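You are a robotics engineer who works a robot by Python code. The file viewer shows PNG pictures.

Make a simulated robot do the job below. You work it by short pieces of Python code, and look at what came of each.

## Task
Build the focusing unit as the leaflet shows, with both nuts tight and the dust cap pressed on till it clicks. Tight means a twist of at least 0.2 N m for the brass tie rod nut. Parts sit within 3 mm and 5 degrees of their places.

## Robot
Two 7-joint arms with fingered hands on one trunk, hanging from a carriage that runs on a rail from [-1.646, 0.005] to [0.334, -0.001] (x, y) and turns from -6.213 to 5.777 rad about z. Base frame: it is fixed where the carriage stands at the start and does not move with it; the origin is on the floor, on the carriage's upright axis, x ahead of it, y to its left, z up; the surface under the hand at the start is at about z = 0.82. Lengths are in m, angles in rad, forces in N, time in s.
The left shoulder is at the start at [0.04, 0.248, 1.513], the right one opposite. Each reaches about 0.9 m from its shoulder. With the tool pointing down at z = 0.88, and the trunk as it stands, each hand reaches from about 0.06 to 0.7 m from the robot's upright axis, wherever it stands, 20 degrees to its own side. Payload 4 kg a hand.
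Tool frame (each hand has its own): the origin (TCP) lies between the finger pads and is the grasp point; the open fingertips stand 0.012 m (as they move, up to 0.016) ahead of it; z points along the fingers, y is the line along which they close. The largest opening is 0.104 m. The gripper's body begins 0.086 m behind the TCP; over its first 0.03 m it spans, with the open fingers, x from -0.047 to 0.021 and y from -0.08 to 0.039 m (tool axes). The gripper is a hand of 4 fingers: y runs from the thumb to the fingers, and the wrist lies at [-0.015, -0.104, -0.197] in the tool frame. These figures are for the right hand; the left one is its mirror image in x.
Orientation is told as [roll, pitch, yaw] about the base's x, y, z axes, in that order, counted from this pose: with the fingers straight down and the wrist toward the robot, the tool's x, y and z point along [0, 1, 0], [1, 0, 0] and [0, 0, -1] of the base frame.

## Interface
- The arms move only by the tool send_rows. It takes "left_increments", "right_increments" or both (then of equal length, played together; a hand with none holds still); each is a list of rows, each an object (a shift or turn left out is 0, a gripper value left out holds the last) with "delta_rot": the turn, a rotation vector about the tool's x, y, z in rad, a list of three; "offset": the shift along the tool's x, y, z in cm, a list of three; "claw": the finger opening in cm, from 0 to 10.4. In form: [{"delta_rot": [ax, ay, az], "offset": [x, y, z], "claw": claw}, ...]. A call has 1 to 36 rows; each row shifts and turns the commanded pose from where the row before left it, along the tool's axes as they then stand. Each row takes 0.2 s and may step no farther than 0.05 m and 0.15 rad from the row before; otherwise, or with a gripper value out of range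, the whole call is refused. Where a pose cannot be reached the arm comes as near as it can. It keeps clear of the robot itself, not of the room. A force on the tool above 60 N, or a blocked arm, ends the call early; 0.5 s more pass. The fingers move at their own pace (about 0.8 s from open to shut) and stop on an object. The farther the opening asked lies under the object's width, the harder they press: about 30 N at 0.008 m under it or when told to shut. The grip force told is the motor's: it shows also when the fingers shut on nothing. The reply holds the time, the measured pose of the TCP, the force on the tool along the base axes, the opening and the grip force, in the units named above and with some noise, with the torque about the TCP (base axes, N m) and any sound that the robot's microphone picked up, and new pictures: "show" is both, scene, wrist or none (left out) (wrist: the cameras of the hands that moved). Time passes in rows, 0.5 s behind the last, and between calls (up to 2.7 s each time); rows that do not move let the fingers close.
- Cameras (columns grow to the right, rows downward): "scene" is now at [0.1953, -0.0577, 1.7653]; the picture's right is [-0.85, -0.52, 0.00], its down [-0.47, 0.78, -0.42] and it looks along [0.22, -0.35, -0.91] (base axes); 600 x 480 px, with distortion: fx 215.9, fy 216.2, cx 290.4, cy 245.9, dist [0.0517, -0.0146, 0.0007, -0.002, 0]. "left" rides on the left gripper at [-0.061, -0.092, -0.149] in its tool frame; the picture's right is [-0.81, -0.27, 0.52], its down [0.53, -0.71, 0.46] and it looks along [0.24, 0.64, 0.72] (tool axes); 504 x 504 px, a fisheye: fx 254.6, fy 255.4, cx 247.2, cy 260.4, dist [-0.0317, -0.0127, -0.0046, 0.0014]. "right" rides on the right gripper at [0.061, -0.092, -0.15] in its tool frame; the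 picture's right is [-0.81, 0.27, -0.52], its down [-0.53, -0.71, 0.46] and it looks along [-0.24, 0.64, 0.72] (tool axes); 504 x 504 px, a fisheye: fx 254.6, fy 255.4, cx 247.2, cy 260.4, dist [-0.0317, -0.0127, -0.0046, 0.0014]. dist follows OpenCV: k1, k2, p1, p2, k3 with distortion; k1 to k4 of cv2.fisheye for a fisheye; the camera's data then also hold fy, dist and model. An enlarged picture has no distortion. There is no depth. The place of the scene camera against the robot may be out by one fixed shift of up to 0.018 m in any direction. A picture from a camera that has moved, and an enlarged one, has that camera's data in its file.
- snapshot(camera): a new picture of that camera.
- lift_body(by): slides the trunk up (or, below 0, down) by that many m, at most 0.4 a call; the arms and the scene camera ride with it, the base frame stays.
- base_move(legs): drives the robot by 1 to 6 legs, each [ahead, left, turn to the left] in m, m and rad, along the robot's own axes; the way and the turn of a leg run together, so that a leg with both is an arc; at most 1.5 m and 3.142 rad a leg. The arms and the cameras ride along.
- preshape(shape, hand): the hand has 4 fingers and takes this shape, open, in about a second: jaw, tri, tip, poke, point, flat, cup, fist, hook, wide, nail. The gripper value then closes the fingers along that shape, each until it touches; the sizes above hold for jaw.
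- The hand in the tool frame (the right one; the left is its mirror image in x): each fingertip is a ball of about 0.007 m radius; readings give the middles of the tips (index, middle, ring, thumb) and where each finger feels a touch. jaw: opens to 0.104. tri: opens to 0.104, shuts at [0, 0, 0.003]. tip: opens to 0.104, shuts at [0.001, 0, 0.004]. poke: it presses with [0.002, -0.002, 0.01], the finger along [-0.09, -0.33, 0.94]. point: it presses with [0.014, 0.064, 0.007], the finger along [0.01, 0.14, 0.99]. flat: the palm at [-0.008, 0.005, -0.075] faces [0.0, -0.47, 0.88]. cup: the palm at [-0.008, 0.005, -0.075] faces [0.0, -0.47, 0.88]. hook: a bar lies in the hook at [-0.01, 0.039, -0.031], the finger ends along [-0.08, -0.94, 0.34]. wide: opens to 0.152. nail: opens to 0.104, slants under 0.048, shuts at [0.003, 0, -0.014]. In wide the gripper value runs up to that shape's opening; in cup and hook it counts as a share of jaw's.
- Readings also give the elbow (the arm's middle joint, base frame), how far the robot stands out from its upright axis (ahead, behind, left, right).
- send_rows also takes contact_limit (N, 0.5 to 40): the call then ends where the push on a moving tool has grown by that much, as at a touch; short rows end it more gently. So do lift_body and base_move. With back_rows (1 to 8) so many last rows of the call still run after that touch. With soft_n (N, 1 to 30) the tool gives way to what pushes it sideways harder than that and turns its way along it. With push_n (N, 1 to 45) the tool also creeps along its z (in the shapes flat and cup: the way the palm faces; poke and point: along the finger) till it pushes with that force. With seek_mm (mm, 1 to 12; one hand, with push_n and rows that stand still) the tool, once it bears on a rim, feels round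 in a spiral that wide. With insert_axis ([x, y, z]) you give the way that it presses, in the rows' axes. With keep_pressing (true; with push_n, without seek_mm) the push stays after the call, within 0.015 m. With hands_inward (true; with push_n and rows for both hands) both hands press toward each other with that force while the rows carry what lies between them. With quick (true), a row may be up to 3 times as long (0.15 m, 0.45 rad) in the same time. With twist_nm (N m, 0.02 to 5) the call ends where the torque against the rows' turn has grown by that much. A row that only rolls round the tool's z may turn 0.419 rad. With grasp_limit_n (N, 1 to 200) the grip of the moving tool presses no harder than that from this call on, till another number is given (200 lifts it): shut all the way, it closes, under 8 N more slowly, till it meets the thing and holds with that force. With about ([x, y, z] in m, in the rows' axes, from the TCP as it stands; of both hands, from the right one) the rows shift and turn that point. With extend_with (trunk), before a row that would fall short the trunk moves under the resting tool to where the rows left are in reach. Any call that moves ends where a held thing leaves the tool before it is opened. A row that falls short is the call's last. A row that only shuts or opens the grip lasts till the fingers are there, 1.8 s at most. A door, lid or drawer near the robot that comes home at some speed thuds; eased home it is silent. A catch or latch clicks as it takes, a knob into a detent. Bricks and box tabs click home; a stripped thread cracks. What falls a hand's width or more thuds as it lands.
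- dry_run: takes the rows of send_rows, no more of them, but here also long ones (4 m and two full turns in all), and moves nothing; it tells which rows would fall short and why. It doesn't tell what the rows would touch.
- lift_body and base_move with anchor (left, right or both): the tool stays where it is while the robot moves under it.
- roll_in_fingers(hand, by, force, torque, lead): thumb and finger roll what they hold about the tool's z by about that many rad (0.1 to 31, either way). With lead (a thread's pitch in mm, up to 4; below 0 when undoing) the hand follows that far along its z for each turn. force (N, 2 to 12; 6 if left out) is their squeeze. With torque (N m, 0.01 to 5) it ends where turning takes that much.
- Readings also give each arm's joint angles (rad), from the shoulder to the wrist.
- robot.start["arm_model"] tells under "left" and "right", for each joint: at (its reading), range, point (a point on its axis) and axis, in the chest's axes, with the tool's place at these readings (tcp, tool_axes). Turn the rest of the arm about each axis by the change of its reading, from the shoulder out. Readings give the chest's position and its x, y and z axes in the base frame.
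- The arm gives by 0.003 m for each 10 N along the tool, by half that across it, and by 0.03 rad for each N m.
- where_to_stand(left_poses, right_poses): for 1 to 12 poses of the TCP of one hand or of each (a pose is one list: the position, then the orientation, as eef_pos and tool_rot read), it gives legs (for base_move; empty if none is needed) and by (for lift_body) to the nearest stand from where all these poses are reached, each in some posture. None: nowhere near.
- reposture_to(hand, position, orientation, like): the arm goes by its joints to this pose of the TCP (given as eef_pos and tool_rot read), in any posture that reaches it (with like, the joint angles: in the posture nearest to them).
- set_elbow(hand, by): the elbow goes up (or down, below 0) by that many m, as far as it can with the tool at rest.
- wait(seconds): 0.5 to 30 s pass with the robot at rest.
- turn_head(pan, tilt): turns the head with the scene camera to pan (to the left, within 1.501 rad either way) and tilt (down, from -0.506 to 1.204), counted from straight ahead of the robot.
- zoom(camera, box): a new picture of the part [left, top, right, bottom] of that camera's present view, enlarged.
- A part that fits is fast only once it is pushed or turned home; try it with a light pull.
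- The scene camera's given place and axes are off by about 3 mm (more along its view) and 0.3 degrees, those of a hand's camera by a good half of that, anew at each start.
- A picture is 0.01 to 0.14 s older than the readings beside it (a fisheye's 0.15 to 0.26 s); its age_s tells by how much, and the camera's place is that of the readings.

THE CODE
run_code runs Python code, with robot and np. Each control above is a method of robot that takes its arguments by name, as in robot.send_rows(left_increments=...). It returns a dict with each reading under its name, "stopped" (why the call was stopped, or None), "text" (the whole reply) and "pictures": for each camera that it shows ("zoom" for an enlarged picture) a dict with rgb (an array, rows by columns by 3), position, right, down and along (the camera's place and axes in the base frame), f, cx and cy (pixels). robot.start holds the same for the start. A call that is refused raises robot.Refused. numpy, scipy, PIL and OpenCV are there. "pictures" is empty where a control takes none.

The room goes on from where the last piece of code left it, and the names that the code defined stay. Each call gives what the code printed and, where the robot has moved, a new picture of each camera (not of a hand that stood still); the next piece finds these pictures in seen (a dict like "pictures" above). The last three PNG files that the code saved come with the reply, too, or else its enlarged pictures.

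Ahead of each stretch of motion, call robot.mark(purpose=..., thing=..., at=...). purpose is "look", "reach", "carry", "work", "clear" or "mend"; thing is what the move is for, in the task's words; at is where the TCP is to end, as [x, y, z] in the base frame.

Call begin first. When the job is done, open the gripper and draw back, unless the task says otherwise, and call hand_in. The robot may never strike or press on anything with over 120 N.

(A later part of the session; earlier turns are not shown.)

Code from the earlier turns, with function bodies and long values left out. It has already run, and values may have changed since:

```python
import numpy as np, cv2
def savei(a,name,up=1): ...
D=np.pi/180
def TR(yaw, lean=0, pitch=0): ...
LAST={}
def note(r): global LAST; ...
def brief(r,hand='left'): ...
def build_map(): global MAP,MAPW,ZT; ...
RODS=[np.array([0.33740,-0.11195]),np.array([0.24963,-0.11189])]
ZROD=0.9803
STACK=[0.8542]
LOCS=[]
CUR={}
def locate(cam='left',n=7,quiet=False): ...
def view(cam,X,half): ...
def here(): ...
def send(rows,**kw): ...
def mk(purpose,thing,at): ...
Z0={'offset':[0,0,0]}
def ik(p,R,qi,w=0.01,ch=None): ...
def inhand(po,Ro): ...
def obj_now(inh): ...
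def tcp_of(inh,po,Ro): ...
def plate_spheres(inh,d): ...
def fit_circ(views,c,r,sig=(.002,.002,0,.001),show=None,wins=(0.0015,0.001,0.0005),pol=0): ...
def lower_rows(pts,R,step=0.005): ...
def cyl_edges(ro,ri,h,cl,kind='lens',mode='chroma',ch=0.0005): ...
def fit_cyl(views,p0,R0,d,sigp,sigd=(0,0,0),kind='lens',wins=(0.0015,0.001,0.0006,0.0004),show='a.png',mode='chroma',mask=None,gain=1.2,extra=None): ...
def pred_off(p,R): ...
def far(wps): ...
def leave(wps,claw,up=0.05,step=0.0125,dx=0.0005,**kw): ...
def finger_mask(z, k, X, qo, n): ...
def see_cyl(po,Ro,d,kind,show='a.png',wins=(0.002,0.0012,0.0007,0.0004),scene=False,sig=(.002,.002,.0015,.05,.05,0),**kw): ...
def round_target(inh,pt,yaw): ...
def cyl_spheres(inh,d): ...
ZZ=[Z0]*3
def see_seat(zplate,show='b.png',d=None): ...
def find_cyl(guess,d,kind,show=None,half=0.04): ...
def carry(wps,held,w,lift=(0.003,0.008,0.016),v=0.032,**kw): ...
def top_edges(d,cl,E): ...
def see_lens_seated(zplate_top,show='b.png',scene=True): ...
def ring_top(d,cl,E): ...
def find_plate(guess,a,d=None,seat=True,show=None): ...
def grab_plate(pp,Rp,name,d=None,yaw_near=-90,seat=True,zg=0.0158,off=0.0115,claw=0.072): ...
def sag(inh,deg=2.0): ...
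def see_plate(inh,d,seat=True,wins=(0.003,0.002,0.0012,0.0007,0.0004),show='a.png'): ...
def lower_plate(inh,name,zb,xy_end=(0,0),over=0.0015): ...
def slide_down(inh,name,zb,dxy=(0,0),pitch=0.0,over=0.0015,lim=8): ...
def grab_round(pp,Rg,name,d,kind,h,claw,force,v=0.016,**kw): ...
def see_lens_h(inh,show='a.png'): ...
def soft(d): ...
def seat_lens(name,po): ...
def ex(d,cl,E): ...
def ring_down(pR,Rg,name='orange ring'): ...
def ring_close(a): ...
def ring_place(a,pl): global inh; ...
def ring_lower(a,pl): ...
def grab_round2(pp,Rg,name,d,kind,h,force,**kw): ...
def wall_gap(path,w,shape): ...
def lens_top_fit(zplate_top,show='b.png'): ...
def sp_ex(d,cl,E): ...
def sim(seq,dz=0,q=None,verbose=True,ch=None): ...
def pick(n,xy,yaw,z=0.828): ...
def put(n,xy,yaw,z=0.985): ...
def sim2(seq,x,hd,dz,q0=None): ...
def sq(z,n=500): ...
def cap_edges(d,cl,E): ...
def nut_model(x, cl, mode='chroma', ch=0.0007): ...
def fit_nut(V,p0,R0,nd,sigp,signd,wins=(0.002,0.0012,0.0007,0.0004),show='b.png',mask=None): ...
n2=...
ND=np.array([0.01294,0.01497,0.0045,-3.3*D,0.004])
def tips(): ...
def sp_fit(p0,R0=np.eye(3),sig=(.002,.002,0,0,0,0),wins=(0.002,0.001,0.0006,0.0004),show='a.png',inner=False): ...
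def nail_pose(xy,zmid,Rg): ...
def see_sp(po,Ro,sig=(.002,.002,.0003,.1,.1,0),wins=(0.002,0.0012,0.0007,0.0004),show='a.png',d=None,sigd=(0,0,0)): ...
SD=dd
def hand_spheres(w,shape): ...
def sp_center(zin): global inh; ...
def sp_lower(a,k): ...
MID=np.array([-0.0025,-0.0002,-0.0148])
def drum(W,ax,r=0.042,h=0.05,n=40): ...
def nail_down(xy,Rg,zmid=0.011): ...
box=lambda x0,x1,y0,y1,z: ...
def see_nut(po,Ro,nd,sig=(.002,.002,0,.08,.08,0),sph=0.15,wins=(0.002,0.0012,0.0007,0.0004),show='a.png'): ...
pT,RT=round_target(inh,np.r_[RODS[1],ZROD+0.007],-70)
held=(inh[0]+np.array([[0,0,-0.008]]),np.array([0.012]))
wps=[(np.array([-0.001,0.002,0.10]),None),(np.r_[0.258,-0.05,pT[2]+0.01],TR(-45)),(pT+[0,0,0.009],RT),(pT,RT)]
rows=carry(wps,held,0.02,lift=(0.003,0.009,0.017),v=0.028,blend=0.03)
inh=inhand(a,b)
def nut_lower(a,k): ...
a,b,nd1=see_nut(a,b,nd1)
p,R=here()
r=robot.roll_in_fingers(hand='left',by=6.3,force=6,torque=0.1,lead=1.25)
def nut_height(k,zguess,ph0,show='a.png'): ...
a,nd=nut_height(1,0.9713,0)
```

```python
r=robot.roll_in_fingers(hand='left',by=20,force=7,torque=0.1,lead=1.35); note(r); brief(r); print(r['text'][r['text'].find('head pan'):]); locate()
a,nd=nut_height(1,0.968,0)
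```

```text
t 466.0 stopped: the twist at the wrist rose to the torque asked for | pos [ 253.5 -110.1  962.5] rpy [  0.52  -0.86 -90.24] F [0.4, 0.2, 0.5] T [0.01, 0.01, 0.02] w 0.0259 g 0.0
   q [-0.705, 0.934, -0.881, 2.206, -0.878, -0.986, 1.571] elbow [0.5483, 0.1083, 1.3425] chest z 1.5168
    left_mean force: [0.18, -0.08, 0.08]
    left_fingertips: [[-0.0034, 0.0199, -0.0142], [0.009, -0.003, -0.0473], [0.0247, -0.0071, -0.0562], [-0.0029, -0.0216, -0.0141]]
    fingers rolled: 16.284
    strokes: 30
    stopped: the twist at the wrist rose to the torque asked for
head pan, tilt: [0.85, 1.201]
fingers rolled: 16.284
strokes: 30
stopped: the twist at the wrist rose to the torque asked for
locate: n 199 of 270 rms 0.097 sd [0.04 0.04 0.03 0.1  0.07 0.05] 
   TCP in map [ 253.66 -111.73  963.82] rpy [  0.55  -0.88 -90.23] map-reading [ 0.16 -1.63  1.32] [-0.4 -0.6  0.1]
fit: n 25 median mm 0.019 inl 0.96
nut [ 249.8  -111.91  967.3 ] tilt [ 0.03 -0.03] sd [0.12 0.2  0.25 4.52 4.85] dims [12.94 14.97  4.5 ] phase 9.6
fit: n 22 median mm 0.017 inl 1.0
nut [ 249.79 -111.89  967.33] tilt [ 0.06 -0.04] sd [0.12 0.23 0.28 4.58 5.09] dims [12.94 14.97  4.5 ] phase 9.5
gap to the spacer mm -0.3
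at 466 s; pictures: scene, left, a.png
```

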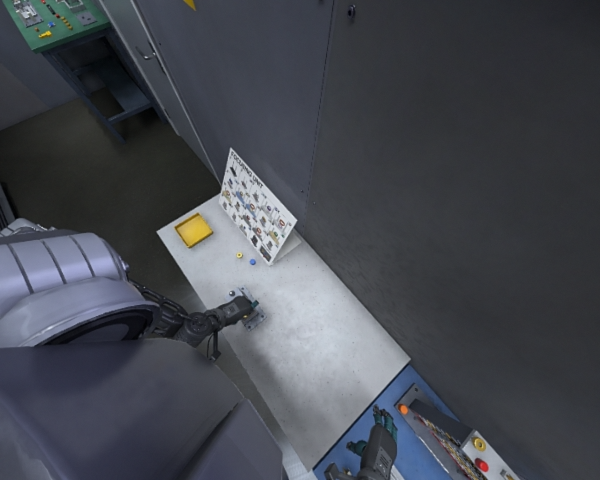

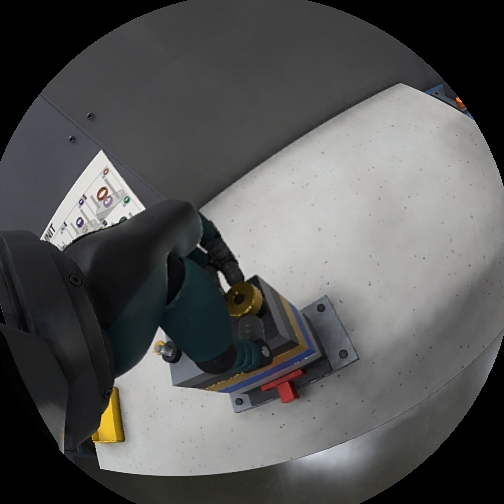

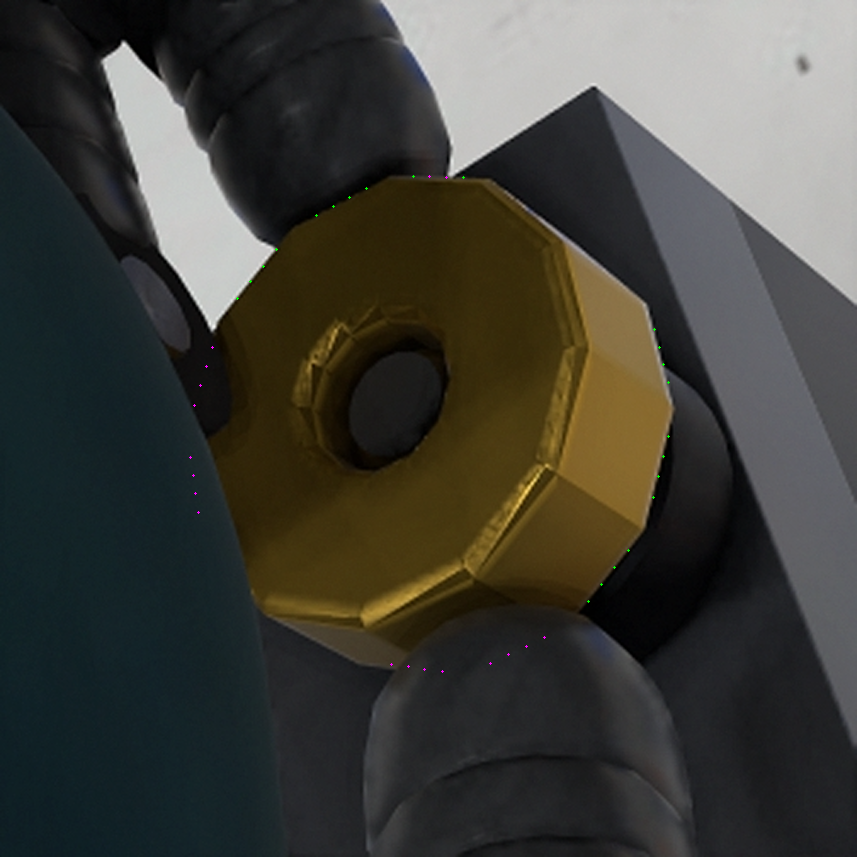

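```python
ph_before=nd[3]
def tighten(k,tw,n=24,step=0.025):
    p,R=here(); ab=R.T@(np.r_[RODS[k],p[2]+0.0148]-p); ax=R.T@[0,0,-1]
    r=send([{'delta_rot':list(ax*step)}]*n,twist_nm=tw,about=list(ab)); return r
r=send([{'claw':0.0},Z0,Z0],grasp_limit_n=30)
r=tighten(1,0.3)
```

```text
t 467.5 stopped: None | pos [ 252.5 -110.4  961.9] rpy [  0.52  -0.92 -90.07] F [1.1, 1.0, -0.2] T [-0.02, 0.04, 0.14] w 0.0185 g 30.2
   q [-0.707, 0.932, -0.881, 2.204, -0.88, -0.988, 1.576] elbow [0.5483, 0.1083, 1.3425] chest z 1.5168
    left_mean force: [0.74, 0.55, 0.31]
    left_fingertips: [[-0.0034, 0.0168, -0.0143], [0.0084, -0.0033, -0.0559], [0.0251, -0.0057, -0.0644], [-0.0039, -0.0162, -0.0143]]
    left_touch: [[-0.0039, 0.0126, -0.0137], -, -, [-0.0016, -0.0115, -0.0147]]
    left joints allow a turn about the tool's z of: [5.236, -2.094]
t 472.6 stopped: None | pos [ 258.6 -116.   962.3] rpy [   0.97   -1.15 -123.99] F [12.2, -4.4, 0.4] T [0.03, 0.17, 0.19] w 0.0146 g 30.2
   q [-0.553, 1.159, -0.951, 2.211, -0.756, -0.599, 1.25] elbow [0.5911, 0.0521, 1.3757] chest z 1.5165
    left_fingertips: [[-0.0026, 0.0146, -0.0138], [0.0079, -0.0019, -0.0589], [0.0248, -0.0048, -0.0655], [-0.0019, -0.0136, -0.0161]]
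    left_touch: [[-0.0051, 0.012, -0.0132], -, -, [-0.0015, -0.0112, -0.0153]]
    left joints allow a turn about the tool's z of: [4.712, -2.793]
at 473 s; pictures: scene, left
```

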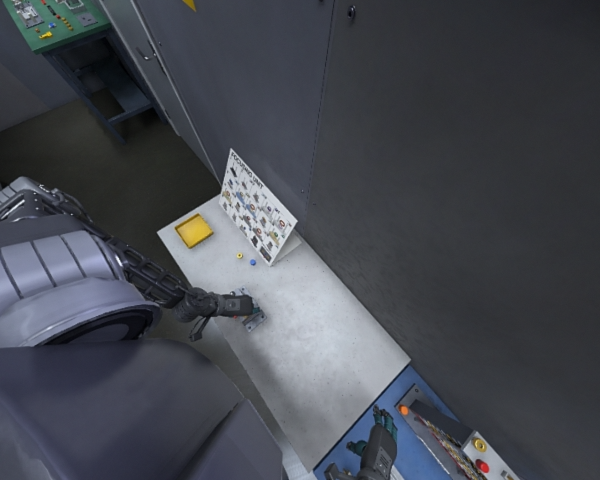

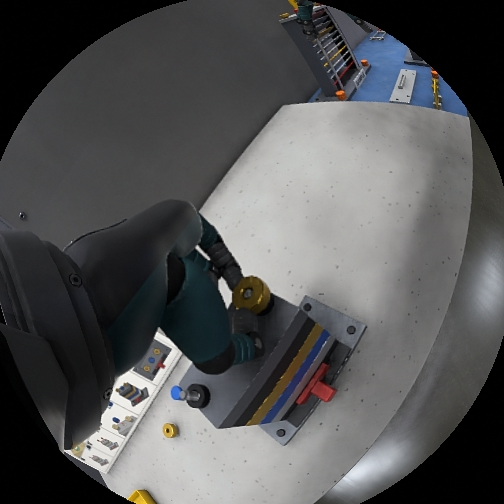

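```python
locate()
a,nd=nut_height(1,0.9673,0); print('phase before',round(ph_before/D,1),'after',round(nd[3]/D,1))
p,R=here(); print('rod in tool',np.round(R.T@(np.r_[RODS[1],p[2]]-p)*1000,2))
F=np.array(LAST['left_force']);T=np.array(LAST['left_torque']); print('twist about rod',T[2]+np.cross(np.r_[p[:2]-RODS[1],0],F)[2])
savei(np.clip(np.asarray(view('left',[*RODS[1],0.975],0.04)['rgb'])*1.6,0,255),'b.png',1.7)
```

```text
locate: n 9 of 256 rms 0.24 sd [1.05 1.14 1.39 2.43 3.25 2.1 ] 
   TCP in map [ 256.69 -120.64  964.59] rpy [   0.98   -1.27 -123.73] map-reading [-1.91 -4.64  2.29] [-1.9  1.2  4.6]
fit: n 29 median mm 0.034 inl 1.0
nut [ 247.68 -115.14  968.03] tilt [-0.05  0.14] sd [0.07 0.28 0.3  6.67 5.11] dims [12.94 14.97  4.5 ] phase 19.1
fit: n 31 median mm 0.038 inl 1.0
nut [ 247.68 -115.15  968.03] tilt [-0.06  0.18] sd [0.07 0.32 0.33 7.93 5.13] dims [12.94 14.97  4.5 ] phase 19.5
gap to the spacer mm 0.4
phase before 9.5 after 19.5
rod in tool [-10.73  -3.36  -0.26]
twist about rod 0.2657013986975277
at 473 s; pictures: a.png, b.png
```

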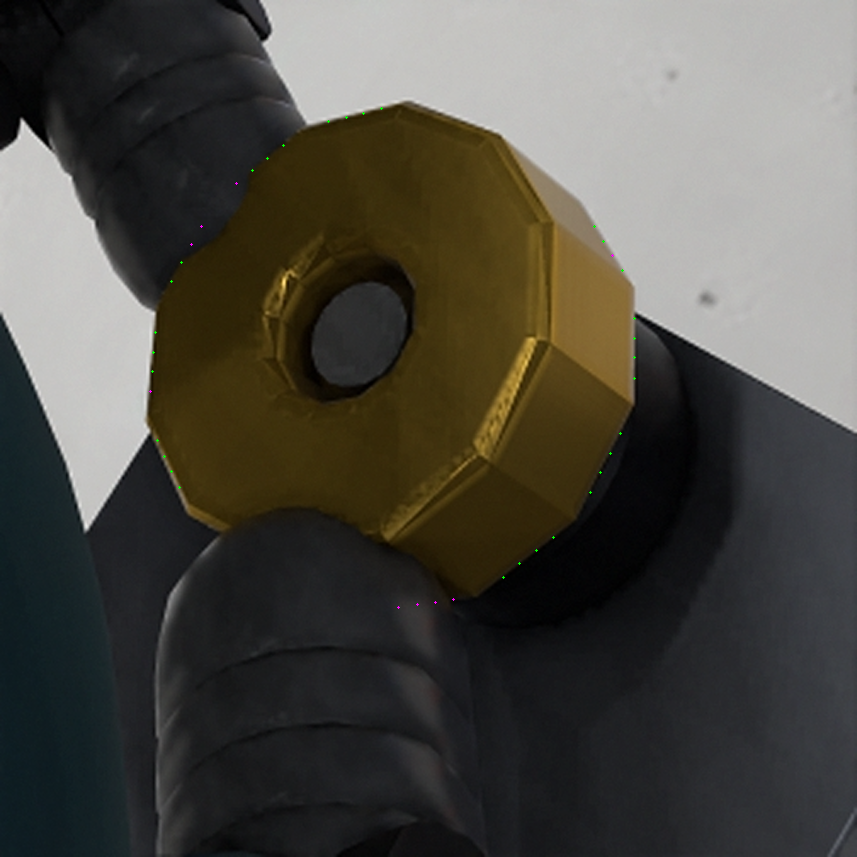

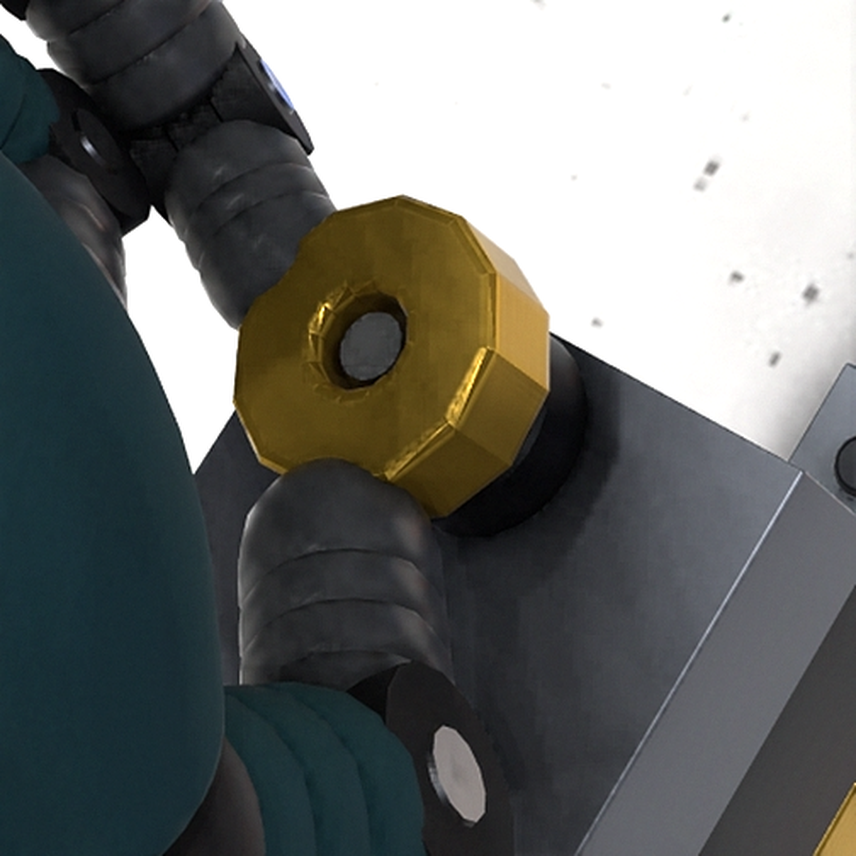

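```python
bad=LOCS.pop(); print(bad['cam'],list(bad.keys())); CUR['left']=[S for S in LOCS if S['cam']=='left'][-1]
r=robot.snapshot(camera='left'); print(r['text'][:200])
locate()
print(np.round(here()[0]*1000,1))
```

```text
left ['cam', 'd', 'position', 'R', 't', 'stance', 'name', 'tcp', 'toolR', 'P', 'Rc', 'sd', 'pic', 'pt', 'Rt']
taken
locate: n 9 of 265 rms 0.239 sd [1.05 1.14 1.38 2.44 3.21 2.1 ] 
   TCP in map [ 256.66 -120.62  964.6 ] rpy [   0.98   -1.27 -123.72] map-reading [-1.94 -4.62  2.3 ] [-2.   1.1  4.6]
[ 256.7 -120.6  964.6]
at 473 s; pictures: 2002_zoom.png, 2003_zoom.png, 2004_zoom.png
```

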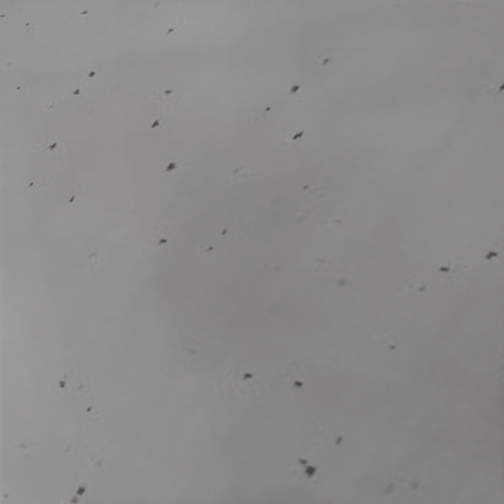

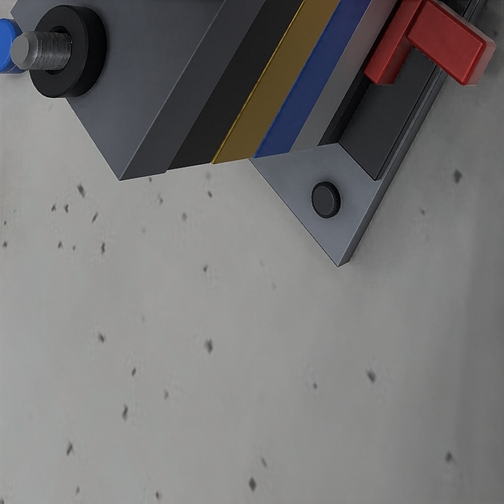

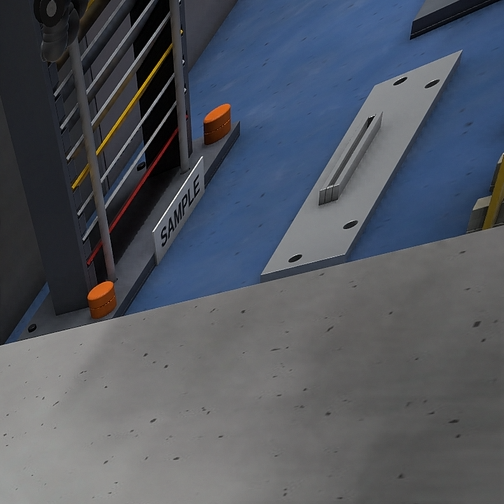

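```python
bad=LOCS.pop(); CUR['left']=[S for S in LOCS if S['cam']=='left'][-1]
p,R=here(); mk('clear','brass nut',p+[0,0,0.035])
r=send([{'claw':3.6},Z0,Z0]); locate()
a,nd=nut_height(1,0.9673,0); print('phase',round(nd[3]/D,1)); phB=nd[3]
```

```text
t 474.8 stopped: None | pos [ 254.4 -115.4  962.9] rpy [   0.69   -1.09 -124.22] F [0.5, -0.2, -0.2] T [0.03, -0.01, 0.02] w 0.0391 g 0.1
   q [-0.552, 1.159, -0.951, 2.211, -0.752, -0.593, 1.25] elbow [0.5911, 0.0521, 1.3757] chest z 1.5171
    left_mean force: [2.27, -4.81, -0.42]
    left_fingertips: [[-0.0024, 0.0246, -0.0134], [0.0079, -0.0044, -0.0484], [0.0252, -0.0072, -0.0552], [-0.0013, -0.0259, -0.0145]]
    left joints allow a turn about the tool's z of: [4.712, -2.793]
locate: n 211 of 281 rms 0.134 sd [0.04 0.03 0.03 0.09 0.07 0.06] 
   TCP in map [ 256.57 -117.07  963.36] rpy [   0.8    -1.19 -124.08] map-reading [ 2.17 -1.67  0.46] [-2.5 -0.7  2.4]
fit: n 38 median mm 0.028 inl 1.0
nut [ 249.74 -111.93  967.15] tilt [-0.01  0.03] sd [0.06 0.19 0.2  4.38 4.71] dims [12.94 14.97  4.5 ] phase -7.2
fit: n 34 median mm 0.016 inl 1.0
nut [ 249.74 -111.99  967.08] tilt [-0.01  0.04] sd [0.06 0.19 0.21 4.47 4.81] dims [12.94 14.97  4.5 ] phase 22.1
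gap to the spacer mm -0.55
phase 22.1
at 475 s; pictures: scene, left, a.png
```

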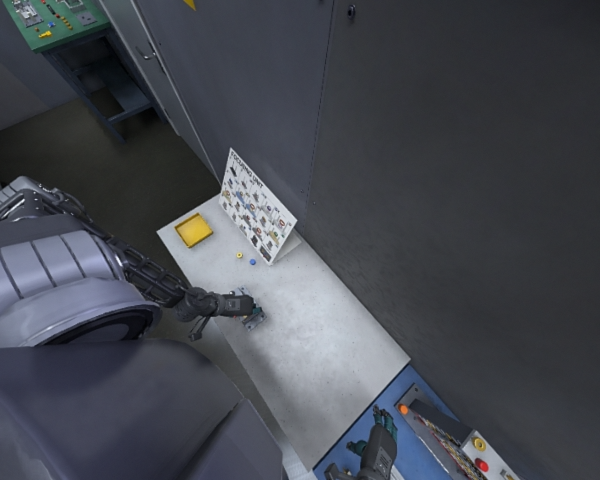

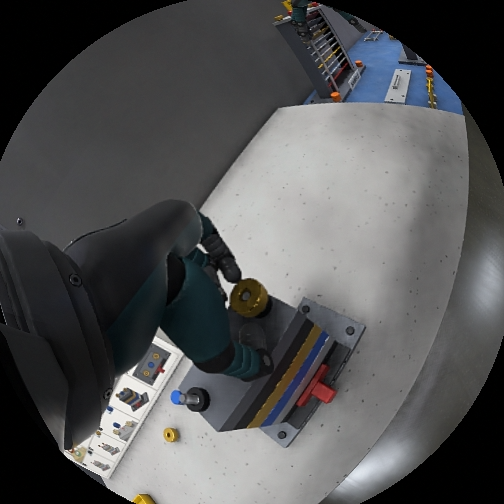

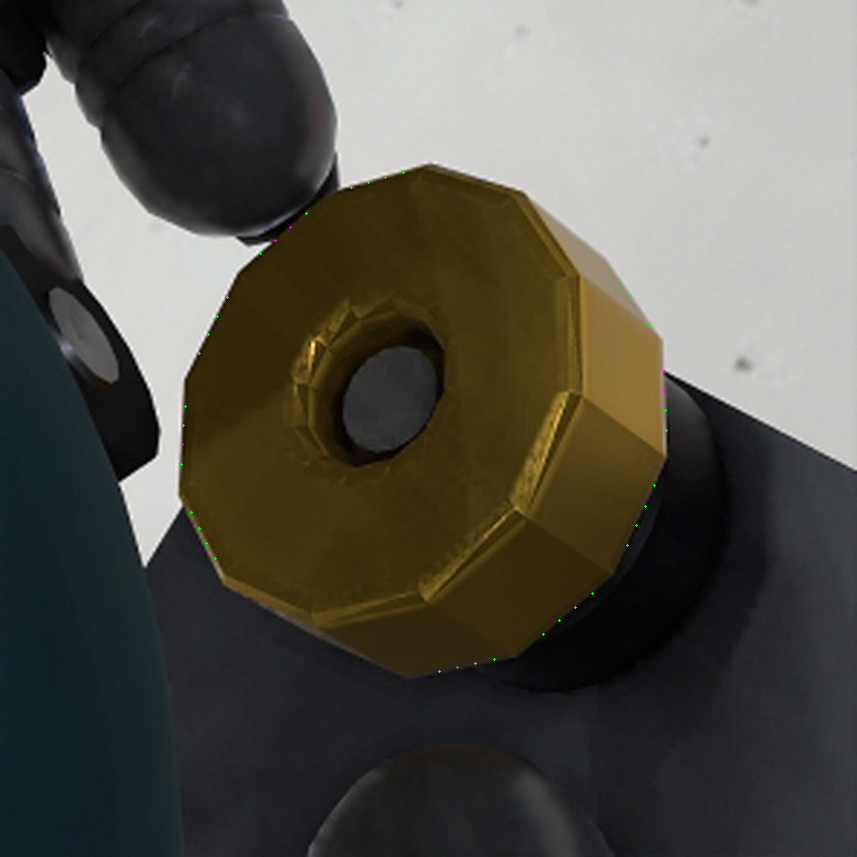

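```python
Rg=TR(-48.3,0,-0.8); pg=nail_pose(n2,ZT+0.036,Rg)
rows=leave([(np.array([0.01,-0.005,0.036]),None),(np.r_[0.39,-0.17,0.995],TR(-80)),(pg+[-0.006,0.004,0.07],Rg),(pg,Rg)],0.036,up=0.026,dx=0,blend=0.03)[1:]
print(robot.dry_run(left_increments=rows+[{'offset':[0,0,2.7]}])['text'][:100])
mk('reach','brass nut',nail_pose(n2,ZT+0.0105,Rg)); r=send(rows+[Z0,Z0],grasp_limit_n=8); locate()
zn=view('left',n2+[0,0,0.009],0.022)
n2,_,nd2=see_nut(n2,np.eye(3),ND,sig=(.002,.002,0,0,0,0))
p,R=here(); print('mid - nut',np.round((p+R@MID-n2)*1000,2))
```

```text
rows 20 {'rodA': (np.float64(22.1), 8.0, 25), 'rodB': (np.float64(15.2), 0.0, 25), 'stack': (np.float64(10.8), 0.0, 25), 'table': (np.float64(28.5), 18.0, 25)} every row is in reach
every row is in reach
left fingertips at the last pose, as now bent (base frame): [[0.511, -0.233, 0
t 479.1 stopped: None | pos [ 495.1 -213.5  841.3] rpy [  0.17  -0.4  -48.36] F [0.0, 1.3, 0.4] T [0.02, 0.03, -0.02] w 0.0391 g 0.0
   q [-0.45, 0.942, -0.674, 1.649, -0.468, -0.838, 2.073] elbow [0.5554, 0.0523, 1.3201] chest z 1.5156
    left_mean force: [0.07, -0.29, -0.3]
    left_fingertips: [[-0.0024, 0.0246, -0.0134], [0.0079, -0.0044, -0.0484], [0.0252, -0.0072, -0.0552], [-0.0013, -0.0259, -0.0145]]
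    left joints allow a turn about the tool's z of: [0.873, -4.189]
locate: n 45 of 62 rms 0.051 sd [0.08 0.08 0.06 0.35 0.41 0.16] 
   TCP in map [ 495.39 -212.78  842.26] rpy [  0.2   -0.43 -48.54] map-reading [0.29 0.72 0.96] [-0.  -0.8 -3.3]
fit: n 32 median mm 0.03 inl 1.0
nut [ 498.47 -216.77  820.56] tilt [0. 0.] sd [0.03 0.05 0.   0.   0.  ] dims [12.94 14.97  4.5 ] phase -2.8
mid - nut [-5.2   2.53 36.49]
at 479 s; pictures: scene, left, a.png
```

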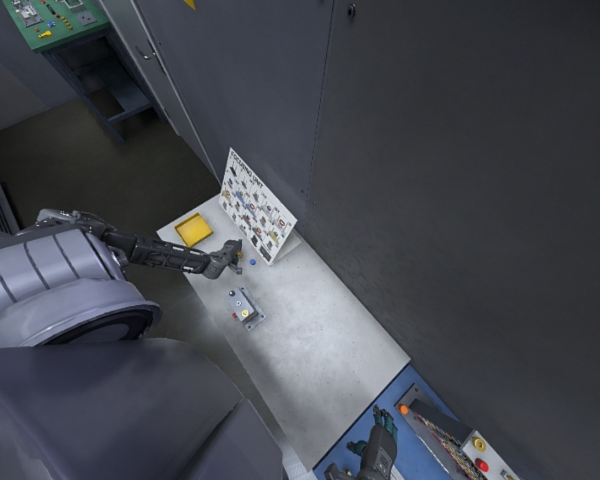

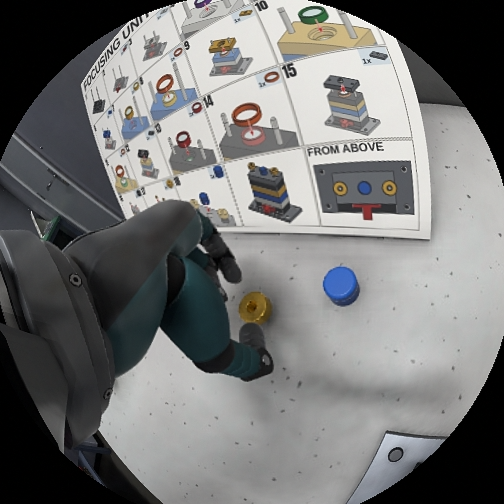

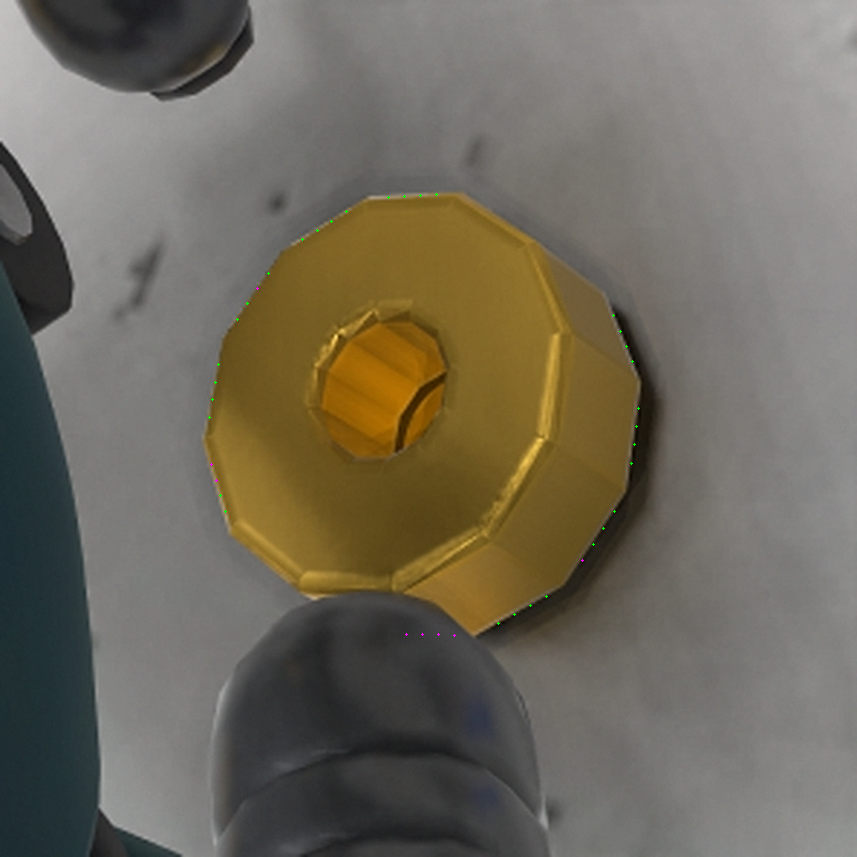

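```python
def nail_down(xy,Rg,zmid=0.011):
    pg=nail_pose(xy,ZT+zmid,Rg); p,R=here(); pm=np.r_[p[:2]+soft(pg-p)[:2],pg[2]]
    r=send(lower_rows([(pm+[0,0,0.014],0.007),(pm,0.005)],Rg)+[Z0,Z0]); locate()
    p,R=here(); e=p+R@MID-np.r_[xy[:2],ZT]; print('mid - part',np.round(e*1000,2)); return e
MID=np.array([-0.003,-0.0005,-0.0146])
e=nail_down(n2,Rg,0.0108)
p,R=here(); c=np.r_[-e[:2]*0.7,np.clip(0.0105-e[2],-0.003,0.001)]
r=send([{'offset':list(R.T@c*100)},Z0,{'claw':0.0},Z0,Z0],grasp_limit_n=8); locate()
p,R=here(); g=p+R@tips()[2]; print('mid height',round((g[2]-ZT)*1000,2)); g[2]=ZT
a,b,nd2=see_nut(g,np.eye(3),nd2,sig=(.002,.002,0,0.005,0.005,0)); inh=inhand(a,np.eye(3)); print('in hand',np.round(inh[0]*1000,2))
pT,RT=round_target(inh,np.r_[RODS[0],ZROD+0.007],-60); held=(inh[0]+np.array([[0,0,-0.008]]),np.array([0.012]))
wps=[(np.array([-0.006,0.004,0.085]),None),(np.r_[0.39,-0.148,pT[2]+0.012],RT),(pT+[0,0,0.009],RT),(pT,RT)]
rows=carry(wps,held,0.02,lift=(0.003,0.009,0.017),v=0.028,blend=0.03)
```

```text
t 480.8 stopped: None | pos [ 501.4 -214.9  814.8] rpy [  0.11  -0.86 -48.53] F [0.3, -0.2, -0.3] T [0.01, -0.04, 0.01] w 0.0391 g 0.0
   q [-0.394, 0.88, -0.707, 1.52, -0.524, -0.782, 2.108] elbow [0.5415, 0.0445, 1.3033] chest z 1.5175
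    left_mean force: [0.14, 0.11, 0.22]
    left_fingertips: [[-0.0024, 0.0246, -0.0134], [0.0079, -0.0044, -0.0484], [0.0252, -0.0072, -0.0552], [-0.0013, -0.0259, -0.0145]]
    left joints allow a turn about the tool's z of: [0.698, -4.014]
locate: n 35 of 47 rms 0.052 sd [0.08 0.08 0.07 0.35 0.48 0.22] 
   TCP in map [ 501.52 -213.83  816.37] rpy [  0.23  -0.97 -48.54] map-reading [0.12 1.07 1.57] [-0.  -2.8 -0.2]
mid - part [ 0.26  1.48 10.38]
t 483.1 stopped: None | pos [ 501.7 -214.6  815. ] rpy [  0.11  -0.86 -48.53] F [-0.4, 0.4, 0.7] T [0.0, -0.02, -0.01] w 0.0176 g 7.8
   q [-0.393, 0.88, -0.707, 1.52, -0.522, -0.782, 2.105] elbow [0.5408, 0.0466, 1.3038] chest z 1.5175
    left_mean force: [-0.06, 0.18, 0.57]
    left_fingertips: [[-0.0035, 0.0156, -0.0134], [0.0081, -0.0034, -0.0562], [0.0251, -0.0068, -0.0642], [-0.0023, -0.0183, -0.0148]]
    left_touch: [[-0.002, 0.0108, -0.0139], -, -, [-0.003, -0.013, -0.0143]]
    left joints allow a turn about the tool's z of: [0.698, -4.014]
locate: n 35 of 49 rms 0.05 sd [0.07 0.08 0.07 0.38 0.47 0.24] 
   TCP in map [ 501.56 -215.11  816.53] rpy [  0.23  -0.94 -48.53] map-reading [-0.14 -0.51  1.53] [ 0.2 -2.5 -0. ]
mid height 10.03
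fit: n 26 median mm 0.018 inl 1.0
nut [ 497.99 -216.87  820.56] tilt [-0.02 -0.  ] sd [0.05 0.06 0.   4.87 4.23] dims [12.94 14.97  4.5 ] phase 0.3
in hand [-3.82 -0.98 -4.07]
rows 18 {'rodA': (np.float64(0.5), 15.0, 36), 'stack': (np.float64(24.9), 15.0, 36), 'table': (np.float64(-4.0), 0.0, 36)} every row is in reach
at 483 s; pictures: scene, left, a.png
```

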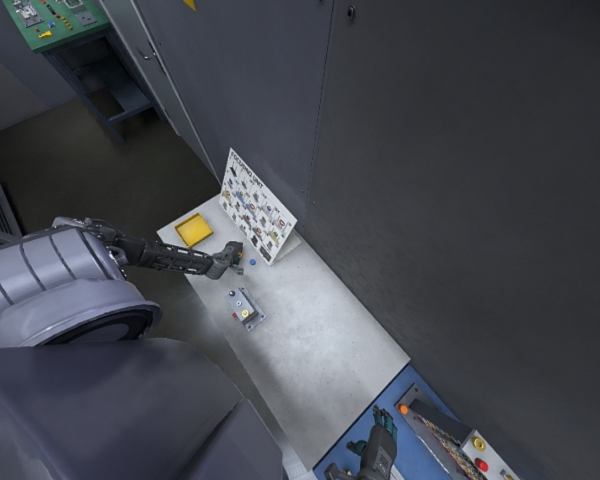

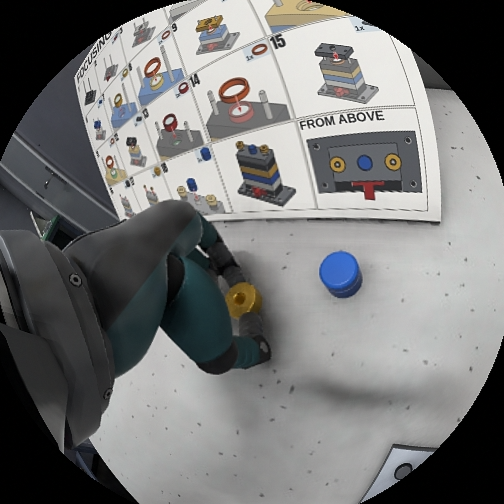

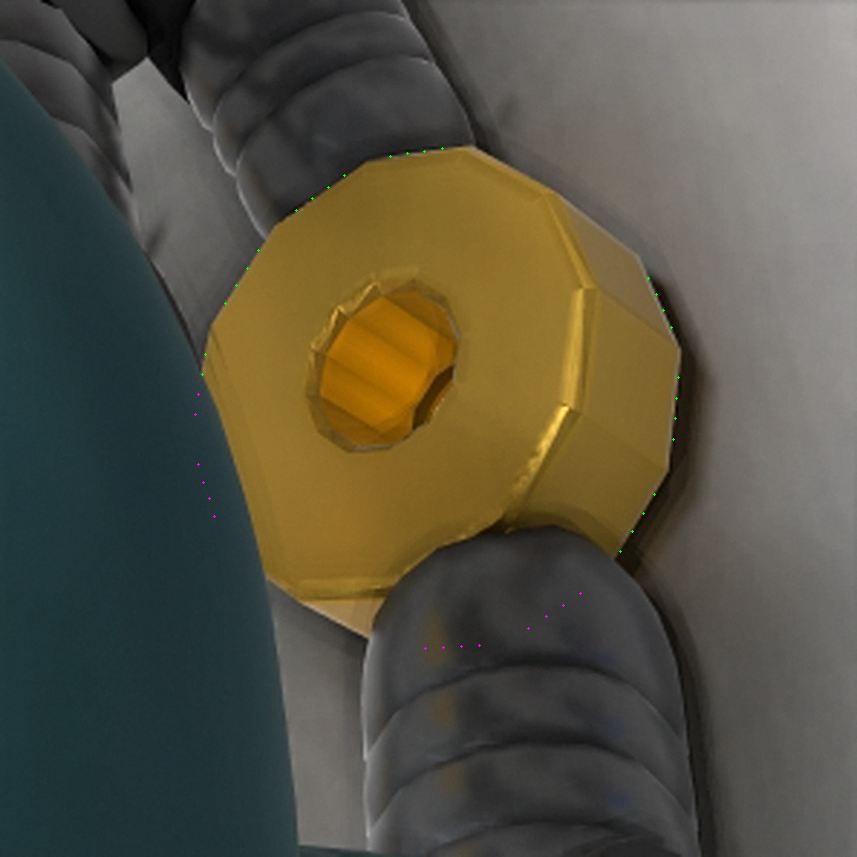

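```python
zz=robot.zoom(camera='left',box=[150,120,330,225])['pictures']['zoom']; savei(zz['rgb'],'c.png',2)
mk('carry','brass nut',pT); r=send(rows); locate()
a,b=obj_now(inh); a,b,nd2=see_nut(a,b,nd2); inh=inhand(a,b); print('in hand',np.round(inh[0]*1000,2),'nut - rod tip',np.round((a-np.r_[RODS[0],ZROD])*1000,2))
if np.linalg.norm(b[:2,2])<0.06:
    a,b=nut_lower(a,0)
    a,b,nd2=see_nut(a,b,nd2); print('seen: nut - rod tip',np.round((a-np.r_[RODS[0],ZROD])*1000,2))
```

```text
t 487.0 stopped: None | pos [ 337.3 -110.5  984.2] rpy [  0.29  -0.86 -59.93] F [0.0, 0.5, 0.1] T [0.02, 0.03, -0.03] w 0.0176 g 7.8
   q [-0.759, 1.063, -0.806, 2.285, -0.747, -1.283, 2.005] elbow [0.5776, 0.0914, 1.3747] chest z 1.5171
    left_mean force: [-0.17, 0.08, -0.31]
    left_fingertips: [[-0.0045, 0.0158, -0.0129], [0.0082, -0.003, -0.0591], [0.0249, -0.0041, -0.0666], [-0.0021, -0.0178, -0.0151]]
    left_touch: [[-0.0034, 0.0106, -0.0135], -, -, [-0.0028, -0.0131, -0.0157]]
    left joints allow a turn about the tool's z of: [1.571, -2.094]
locate: n 120 of 155 rms 0.096 sd [0.06 0.07 0.05 0.19 0.15 0.08] 
   TCP in map [ 339.61 -111.14  983.92] rpy [  0.23  -0.8  -59.9 ] map-reading [ 2.31 -0.64 -0.28] [0.4 1.3 0.6]
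fit: n 25 median mm 0.029 inl 1.0
nut [ 335.55 -112.2   987.95] tilt [ 1.88 -1.86] sd [ 0.11  0.18  0.   22.96 11.58] dims [12.94 14.97  4.5 ] phase -2.1
in hand [-4.03 -1.06 -4.07] nut - rod tip [-1.85 -0.25  7.65]
t 488.5 stopped: None | pos [ 340.6 -109.4  978.6] rpy [  0.29  -0.86 -59.93] F [-0.2, -1.5, -0.6] T [-0.02, -0.06, 0.01] w 0.0175 g 8.3
   q [-0.756, 1.059, -0.803, 2.267, -0.747, -1.269, 2.012] elbow [0.5712, 0.092, 1.3733] chest z 1.5171
    left_mean force: [-0.05, 0.02, -0.31]
    left_fingertips: [[-0.0045, 0.0158, -0.0129], [0.0082, -0.003, -0.0591], [0.0249, -0.0041, -0.0666], [-0.0024, -0.0184, -0.0145]]
    left_touch: [[-0.0024, 0.0109, -0.013], -, -, [-0.0029, -0.013, -0.0145]]
    left joints allow a turn about the tool's z of: [1.571, -2.094]
locate: n 125 of 167 rms 0.074 sd [0.05 0.06 0.04 0.16 0.13 0.07] 
   TCP in map [ 342.3  -111.51  978.78] rpy [  0.22  -0.78 -59.88] map-reading [ 1.7  -2.11  0.18] [0.6 1.6 1. ]
nut - rod tip [ 0.84 -0.62  2.52]
t 491.4 stopped: stopped in row 12 (left hand): the force on the tool changed by as much as was asked; the commanded pose now lies on the row's line, as far along as the tool got | pos [ 339.8 -110.6  968.3] rpy [  0.29  -0.86 -59.93] F [0.6, 0.2, 0.1] T [-0.01, 0.01, -0.06] w 0.0173 g 8.0
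   q [-0.747, 1.037, -0.808, 2.234, -0.754, -1.253, 2.014] elbow [0.5694, 0.0942, 1.3687] chest z 1.5171
    left_fingertips: [[-0.0045, 0.0158, -0.0129], [0.0082, -0.003, -0.0591], [0.0249, -0.0041, -0.0666], [-0.0024, -0.0184, -0.0145]]
    left_touch: [[-0.003, 0.0112, -0.0131], -, -, [-0.0035, -0.0133, -0.0137]]
    left joints allow a turn about the tool's z of: [1.571, -2.269]
    stopped in row 12 (left hand): the force on the tool changed by as much as was asked; the commanded pose now lies on the row's line, as far along as the tool got
locate: n 120 of 160 rms 0.08 sd [0.05 0.06 0.04 0.16 0.14 0.07] 
   TCP in map [ 341.32 -110.67  969.39] rpy [  0.23  -0.78 -59.89] map-reading [ 1.52 -0.07  1.09] [0.7 1.6 0.7]
by the hand: nut - rod tip [-0.14  0.21 -6.88]
fit: n 27 median mm 0.023 inl 1.0
nut [ 336.7  -111.41  973.42] tilt [ 1.24 -0.89] sd [ 0.1   0.16  0.   19.67  9.82] dims [12.94 14.97  4.5 ] phase -1.9
seen: nut - rod tip [-0.7   0.54 -6.88]
at 491 s; pictures: scene, left, c.png, a.png
```

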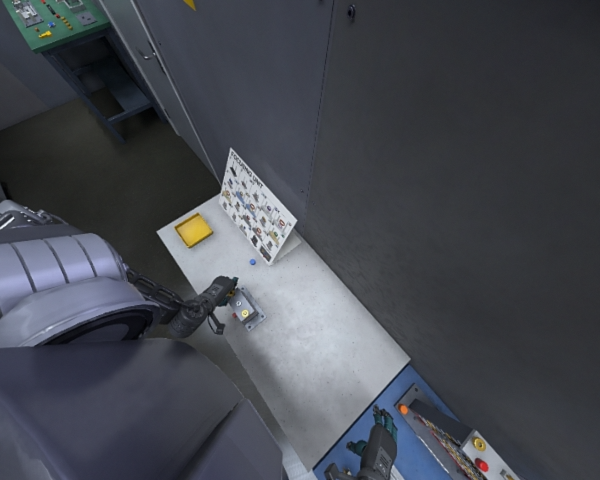

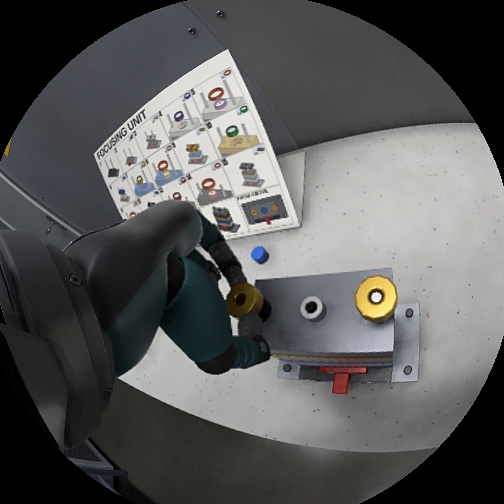

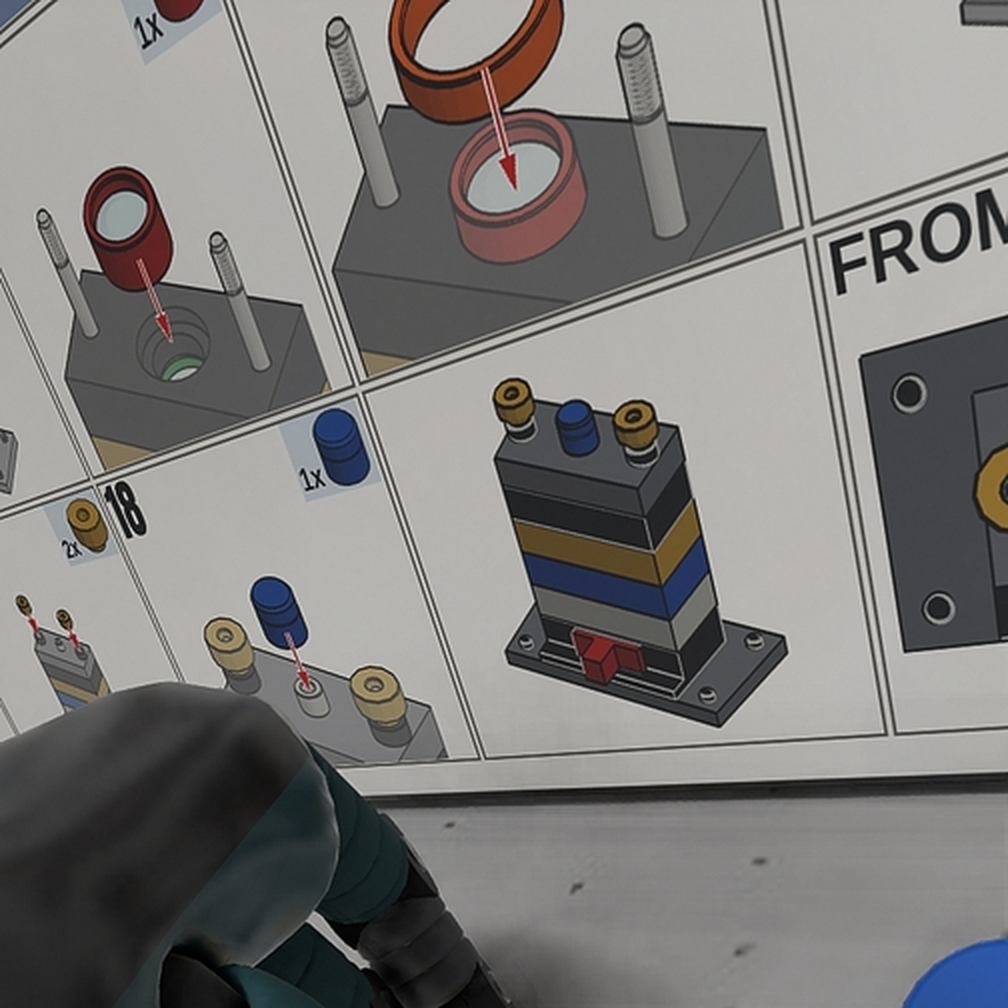

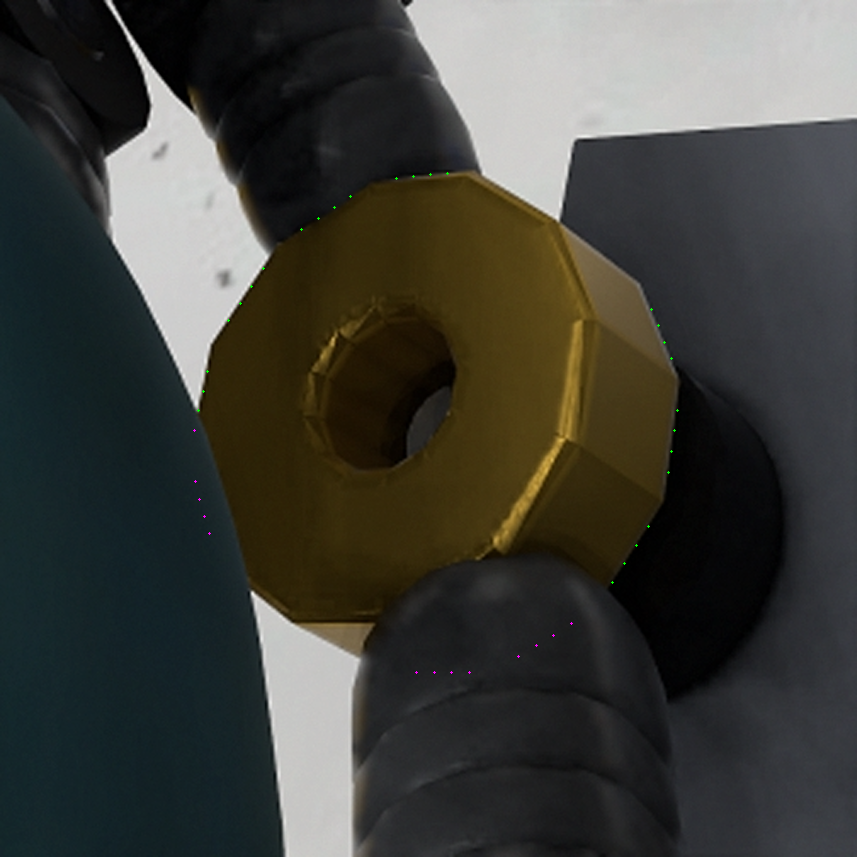

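```python
p,R=here(); mk('work','brass nut',p-[0,0,0.005])
r=robot.roll_in_fingers(hand='left',by=9.4,force=7,torque=0.1,lead=1.35); note(r); brief(r); locate()
a,nd=nut_height(0,0.9705,0)
```

```text
t 525.4 stopped: None | pos [ 339.9 -109.8  968. ] rpy [  0.29  -0.86 -59.93] F [-0.2, 0.1, 0.6] T [-0.04, 0.0, 0.01] w 0.0256 g 0.0
   q [-0.745, 1.033, -0.81, 2.229, -0.756, -1.251, 2.012] elbow [0.5666, 0.0951, 1.3646] chest z 1.5171
    left_fingertips: [[-0.0048, 0.0203, -0.0122], [0.0075, -0.0026, -0.0506], [0.0252, -0.0051, -0.0598], [-0.0009, -0.0214, -0.0156]]
    fingers rolled: 9.355
    strokes: 17
locate: n 121 of 160 rms 0.08 sd [0.05 0.06 0.04 0.16 0.14 0.07] 
   TCP in map [ 341.11 -110.87  968.12] rpy [  0.24  -0.81 -59.88] map-reading [ 1.21 -1.07  0.12] [0.3 1.2 0.9]
fit: n 28 median mm 0.023 inl 0.93
nut [ 337.51 -111.96  970.03] tilt [ 0.11 -0.01] sd [0.21 0.14 0.27 4.68 5.48] dims [12.94 14.97  4.5 ] phase -6.4
fit: n 29 median mm 0.021 inl 0.97
nut [ 337.47 -111.95  970.08] tilt [ 0.08 -0.05] sd [0.19 0.13 0.25 4.96 4.97] dims [12.94 14.97  4.5 ] phase 23.3
gap to the spacer mm 2.45
at 525 s; pictures: scene, left, a.png
```

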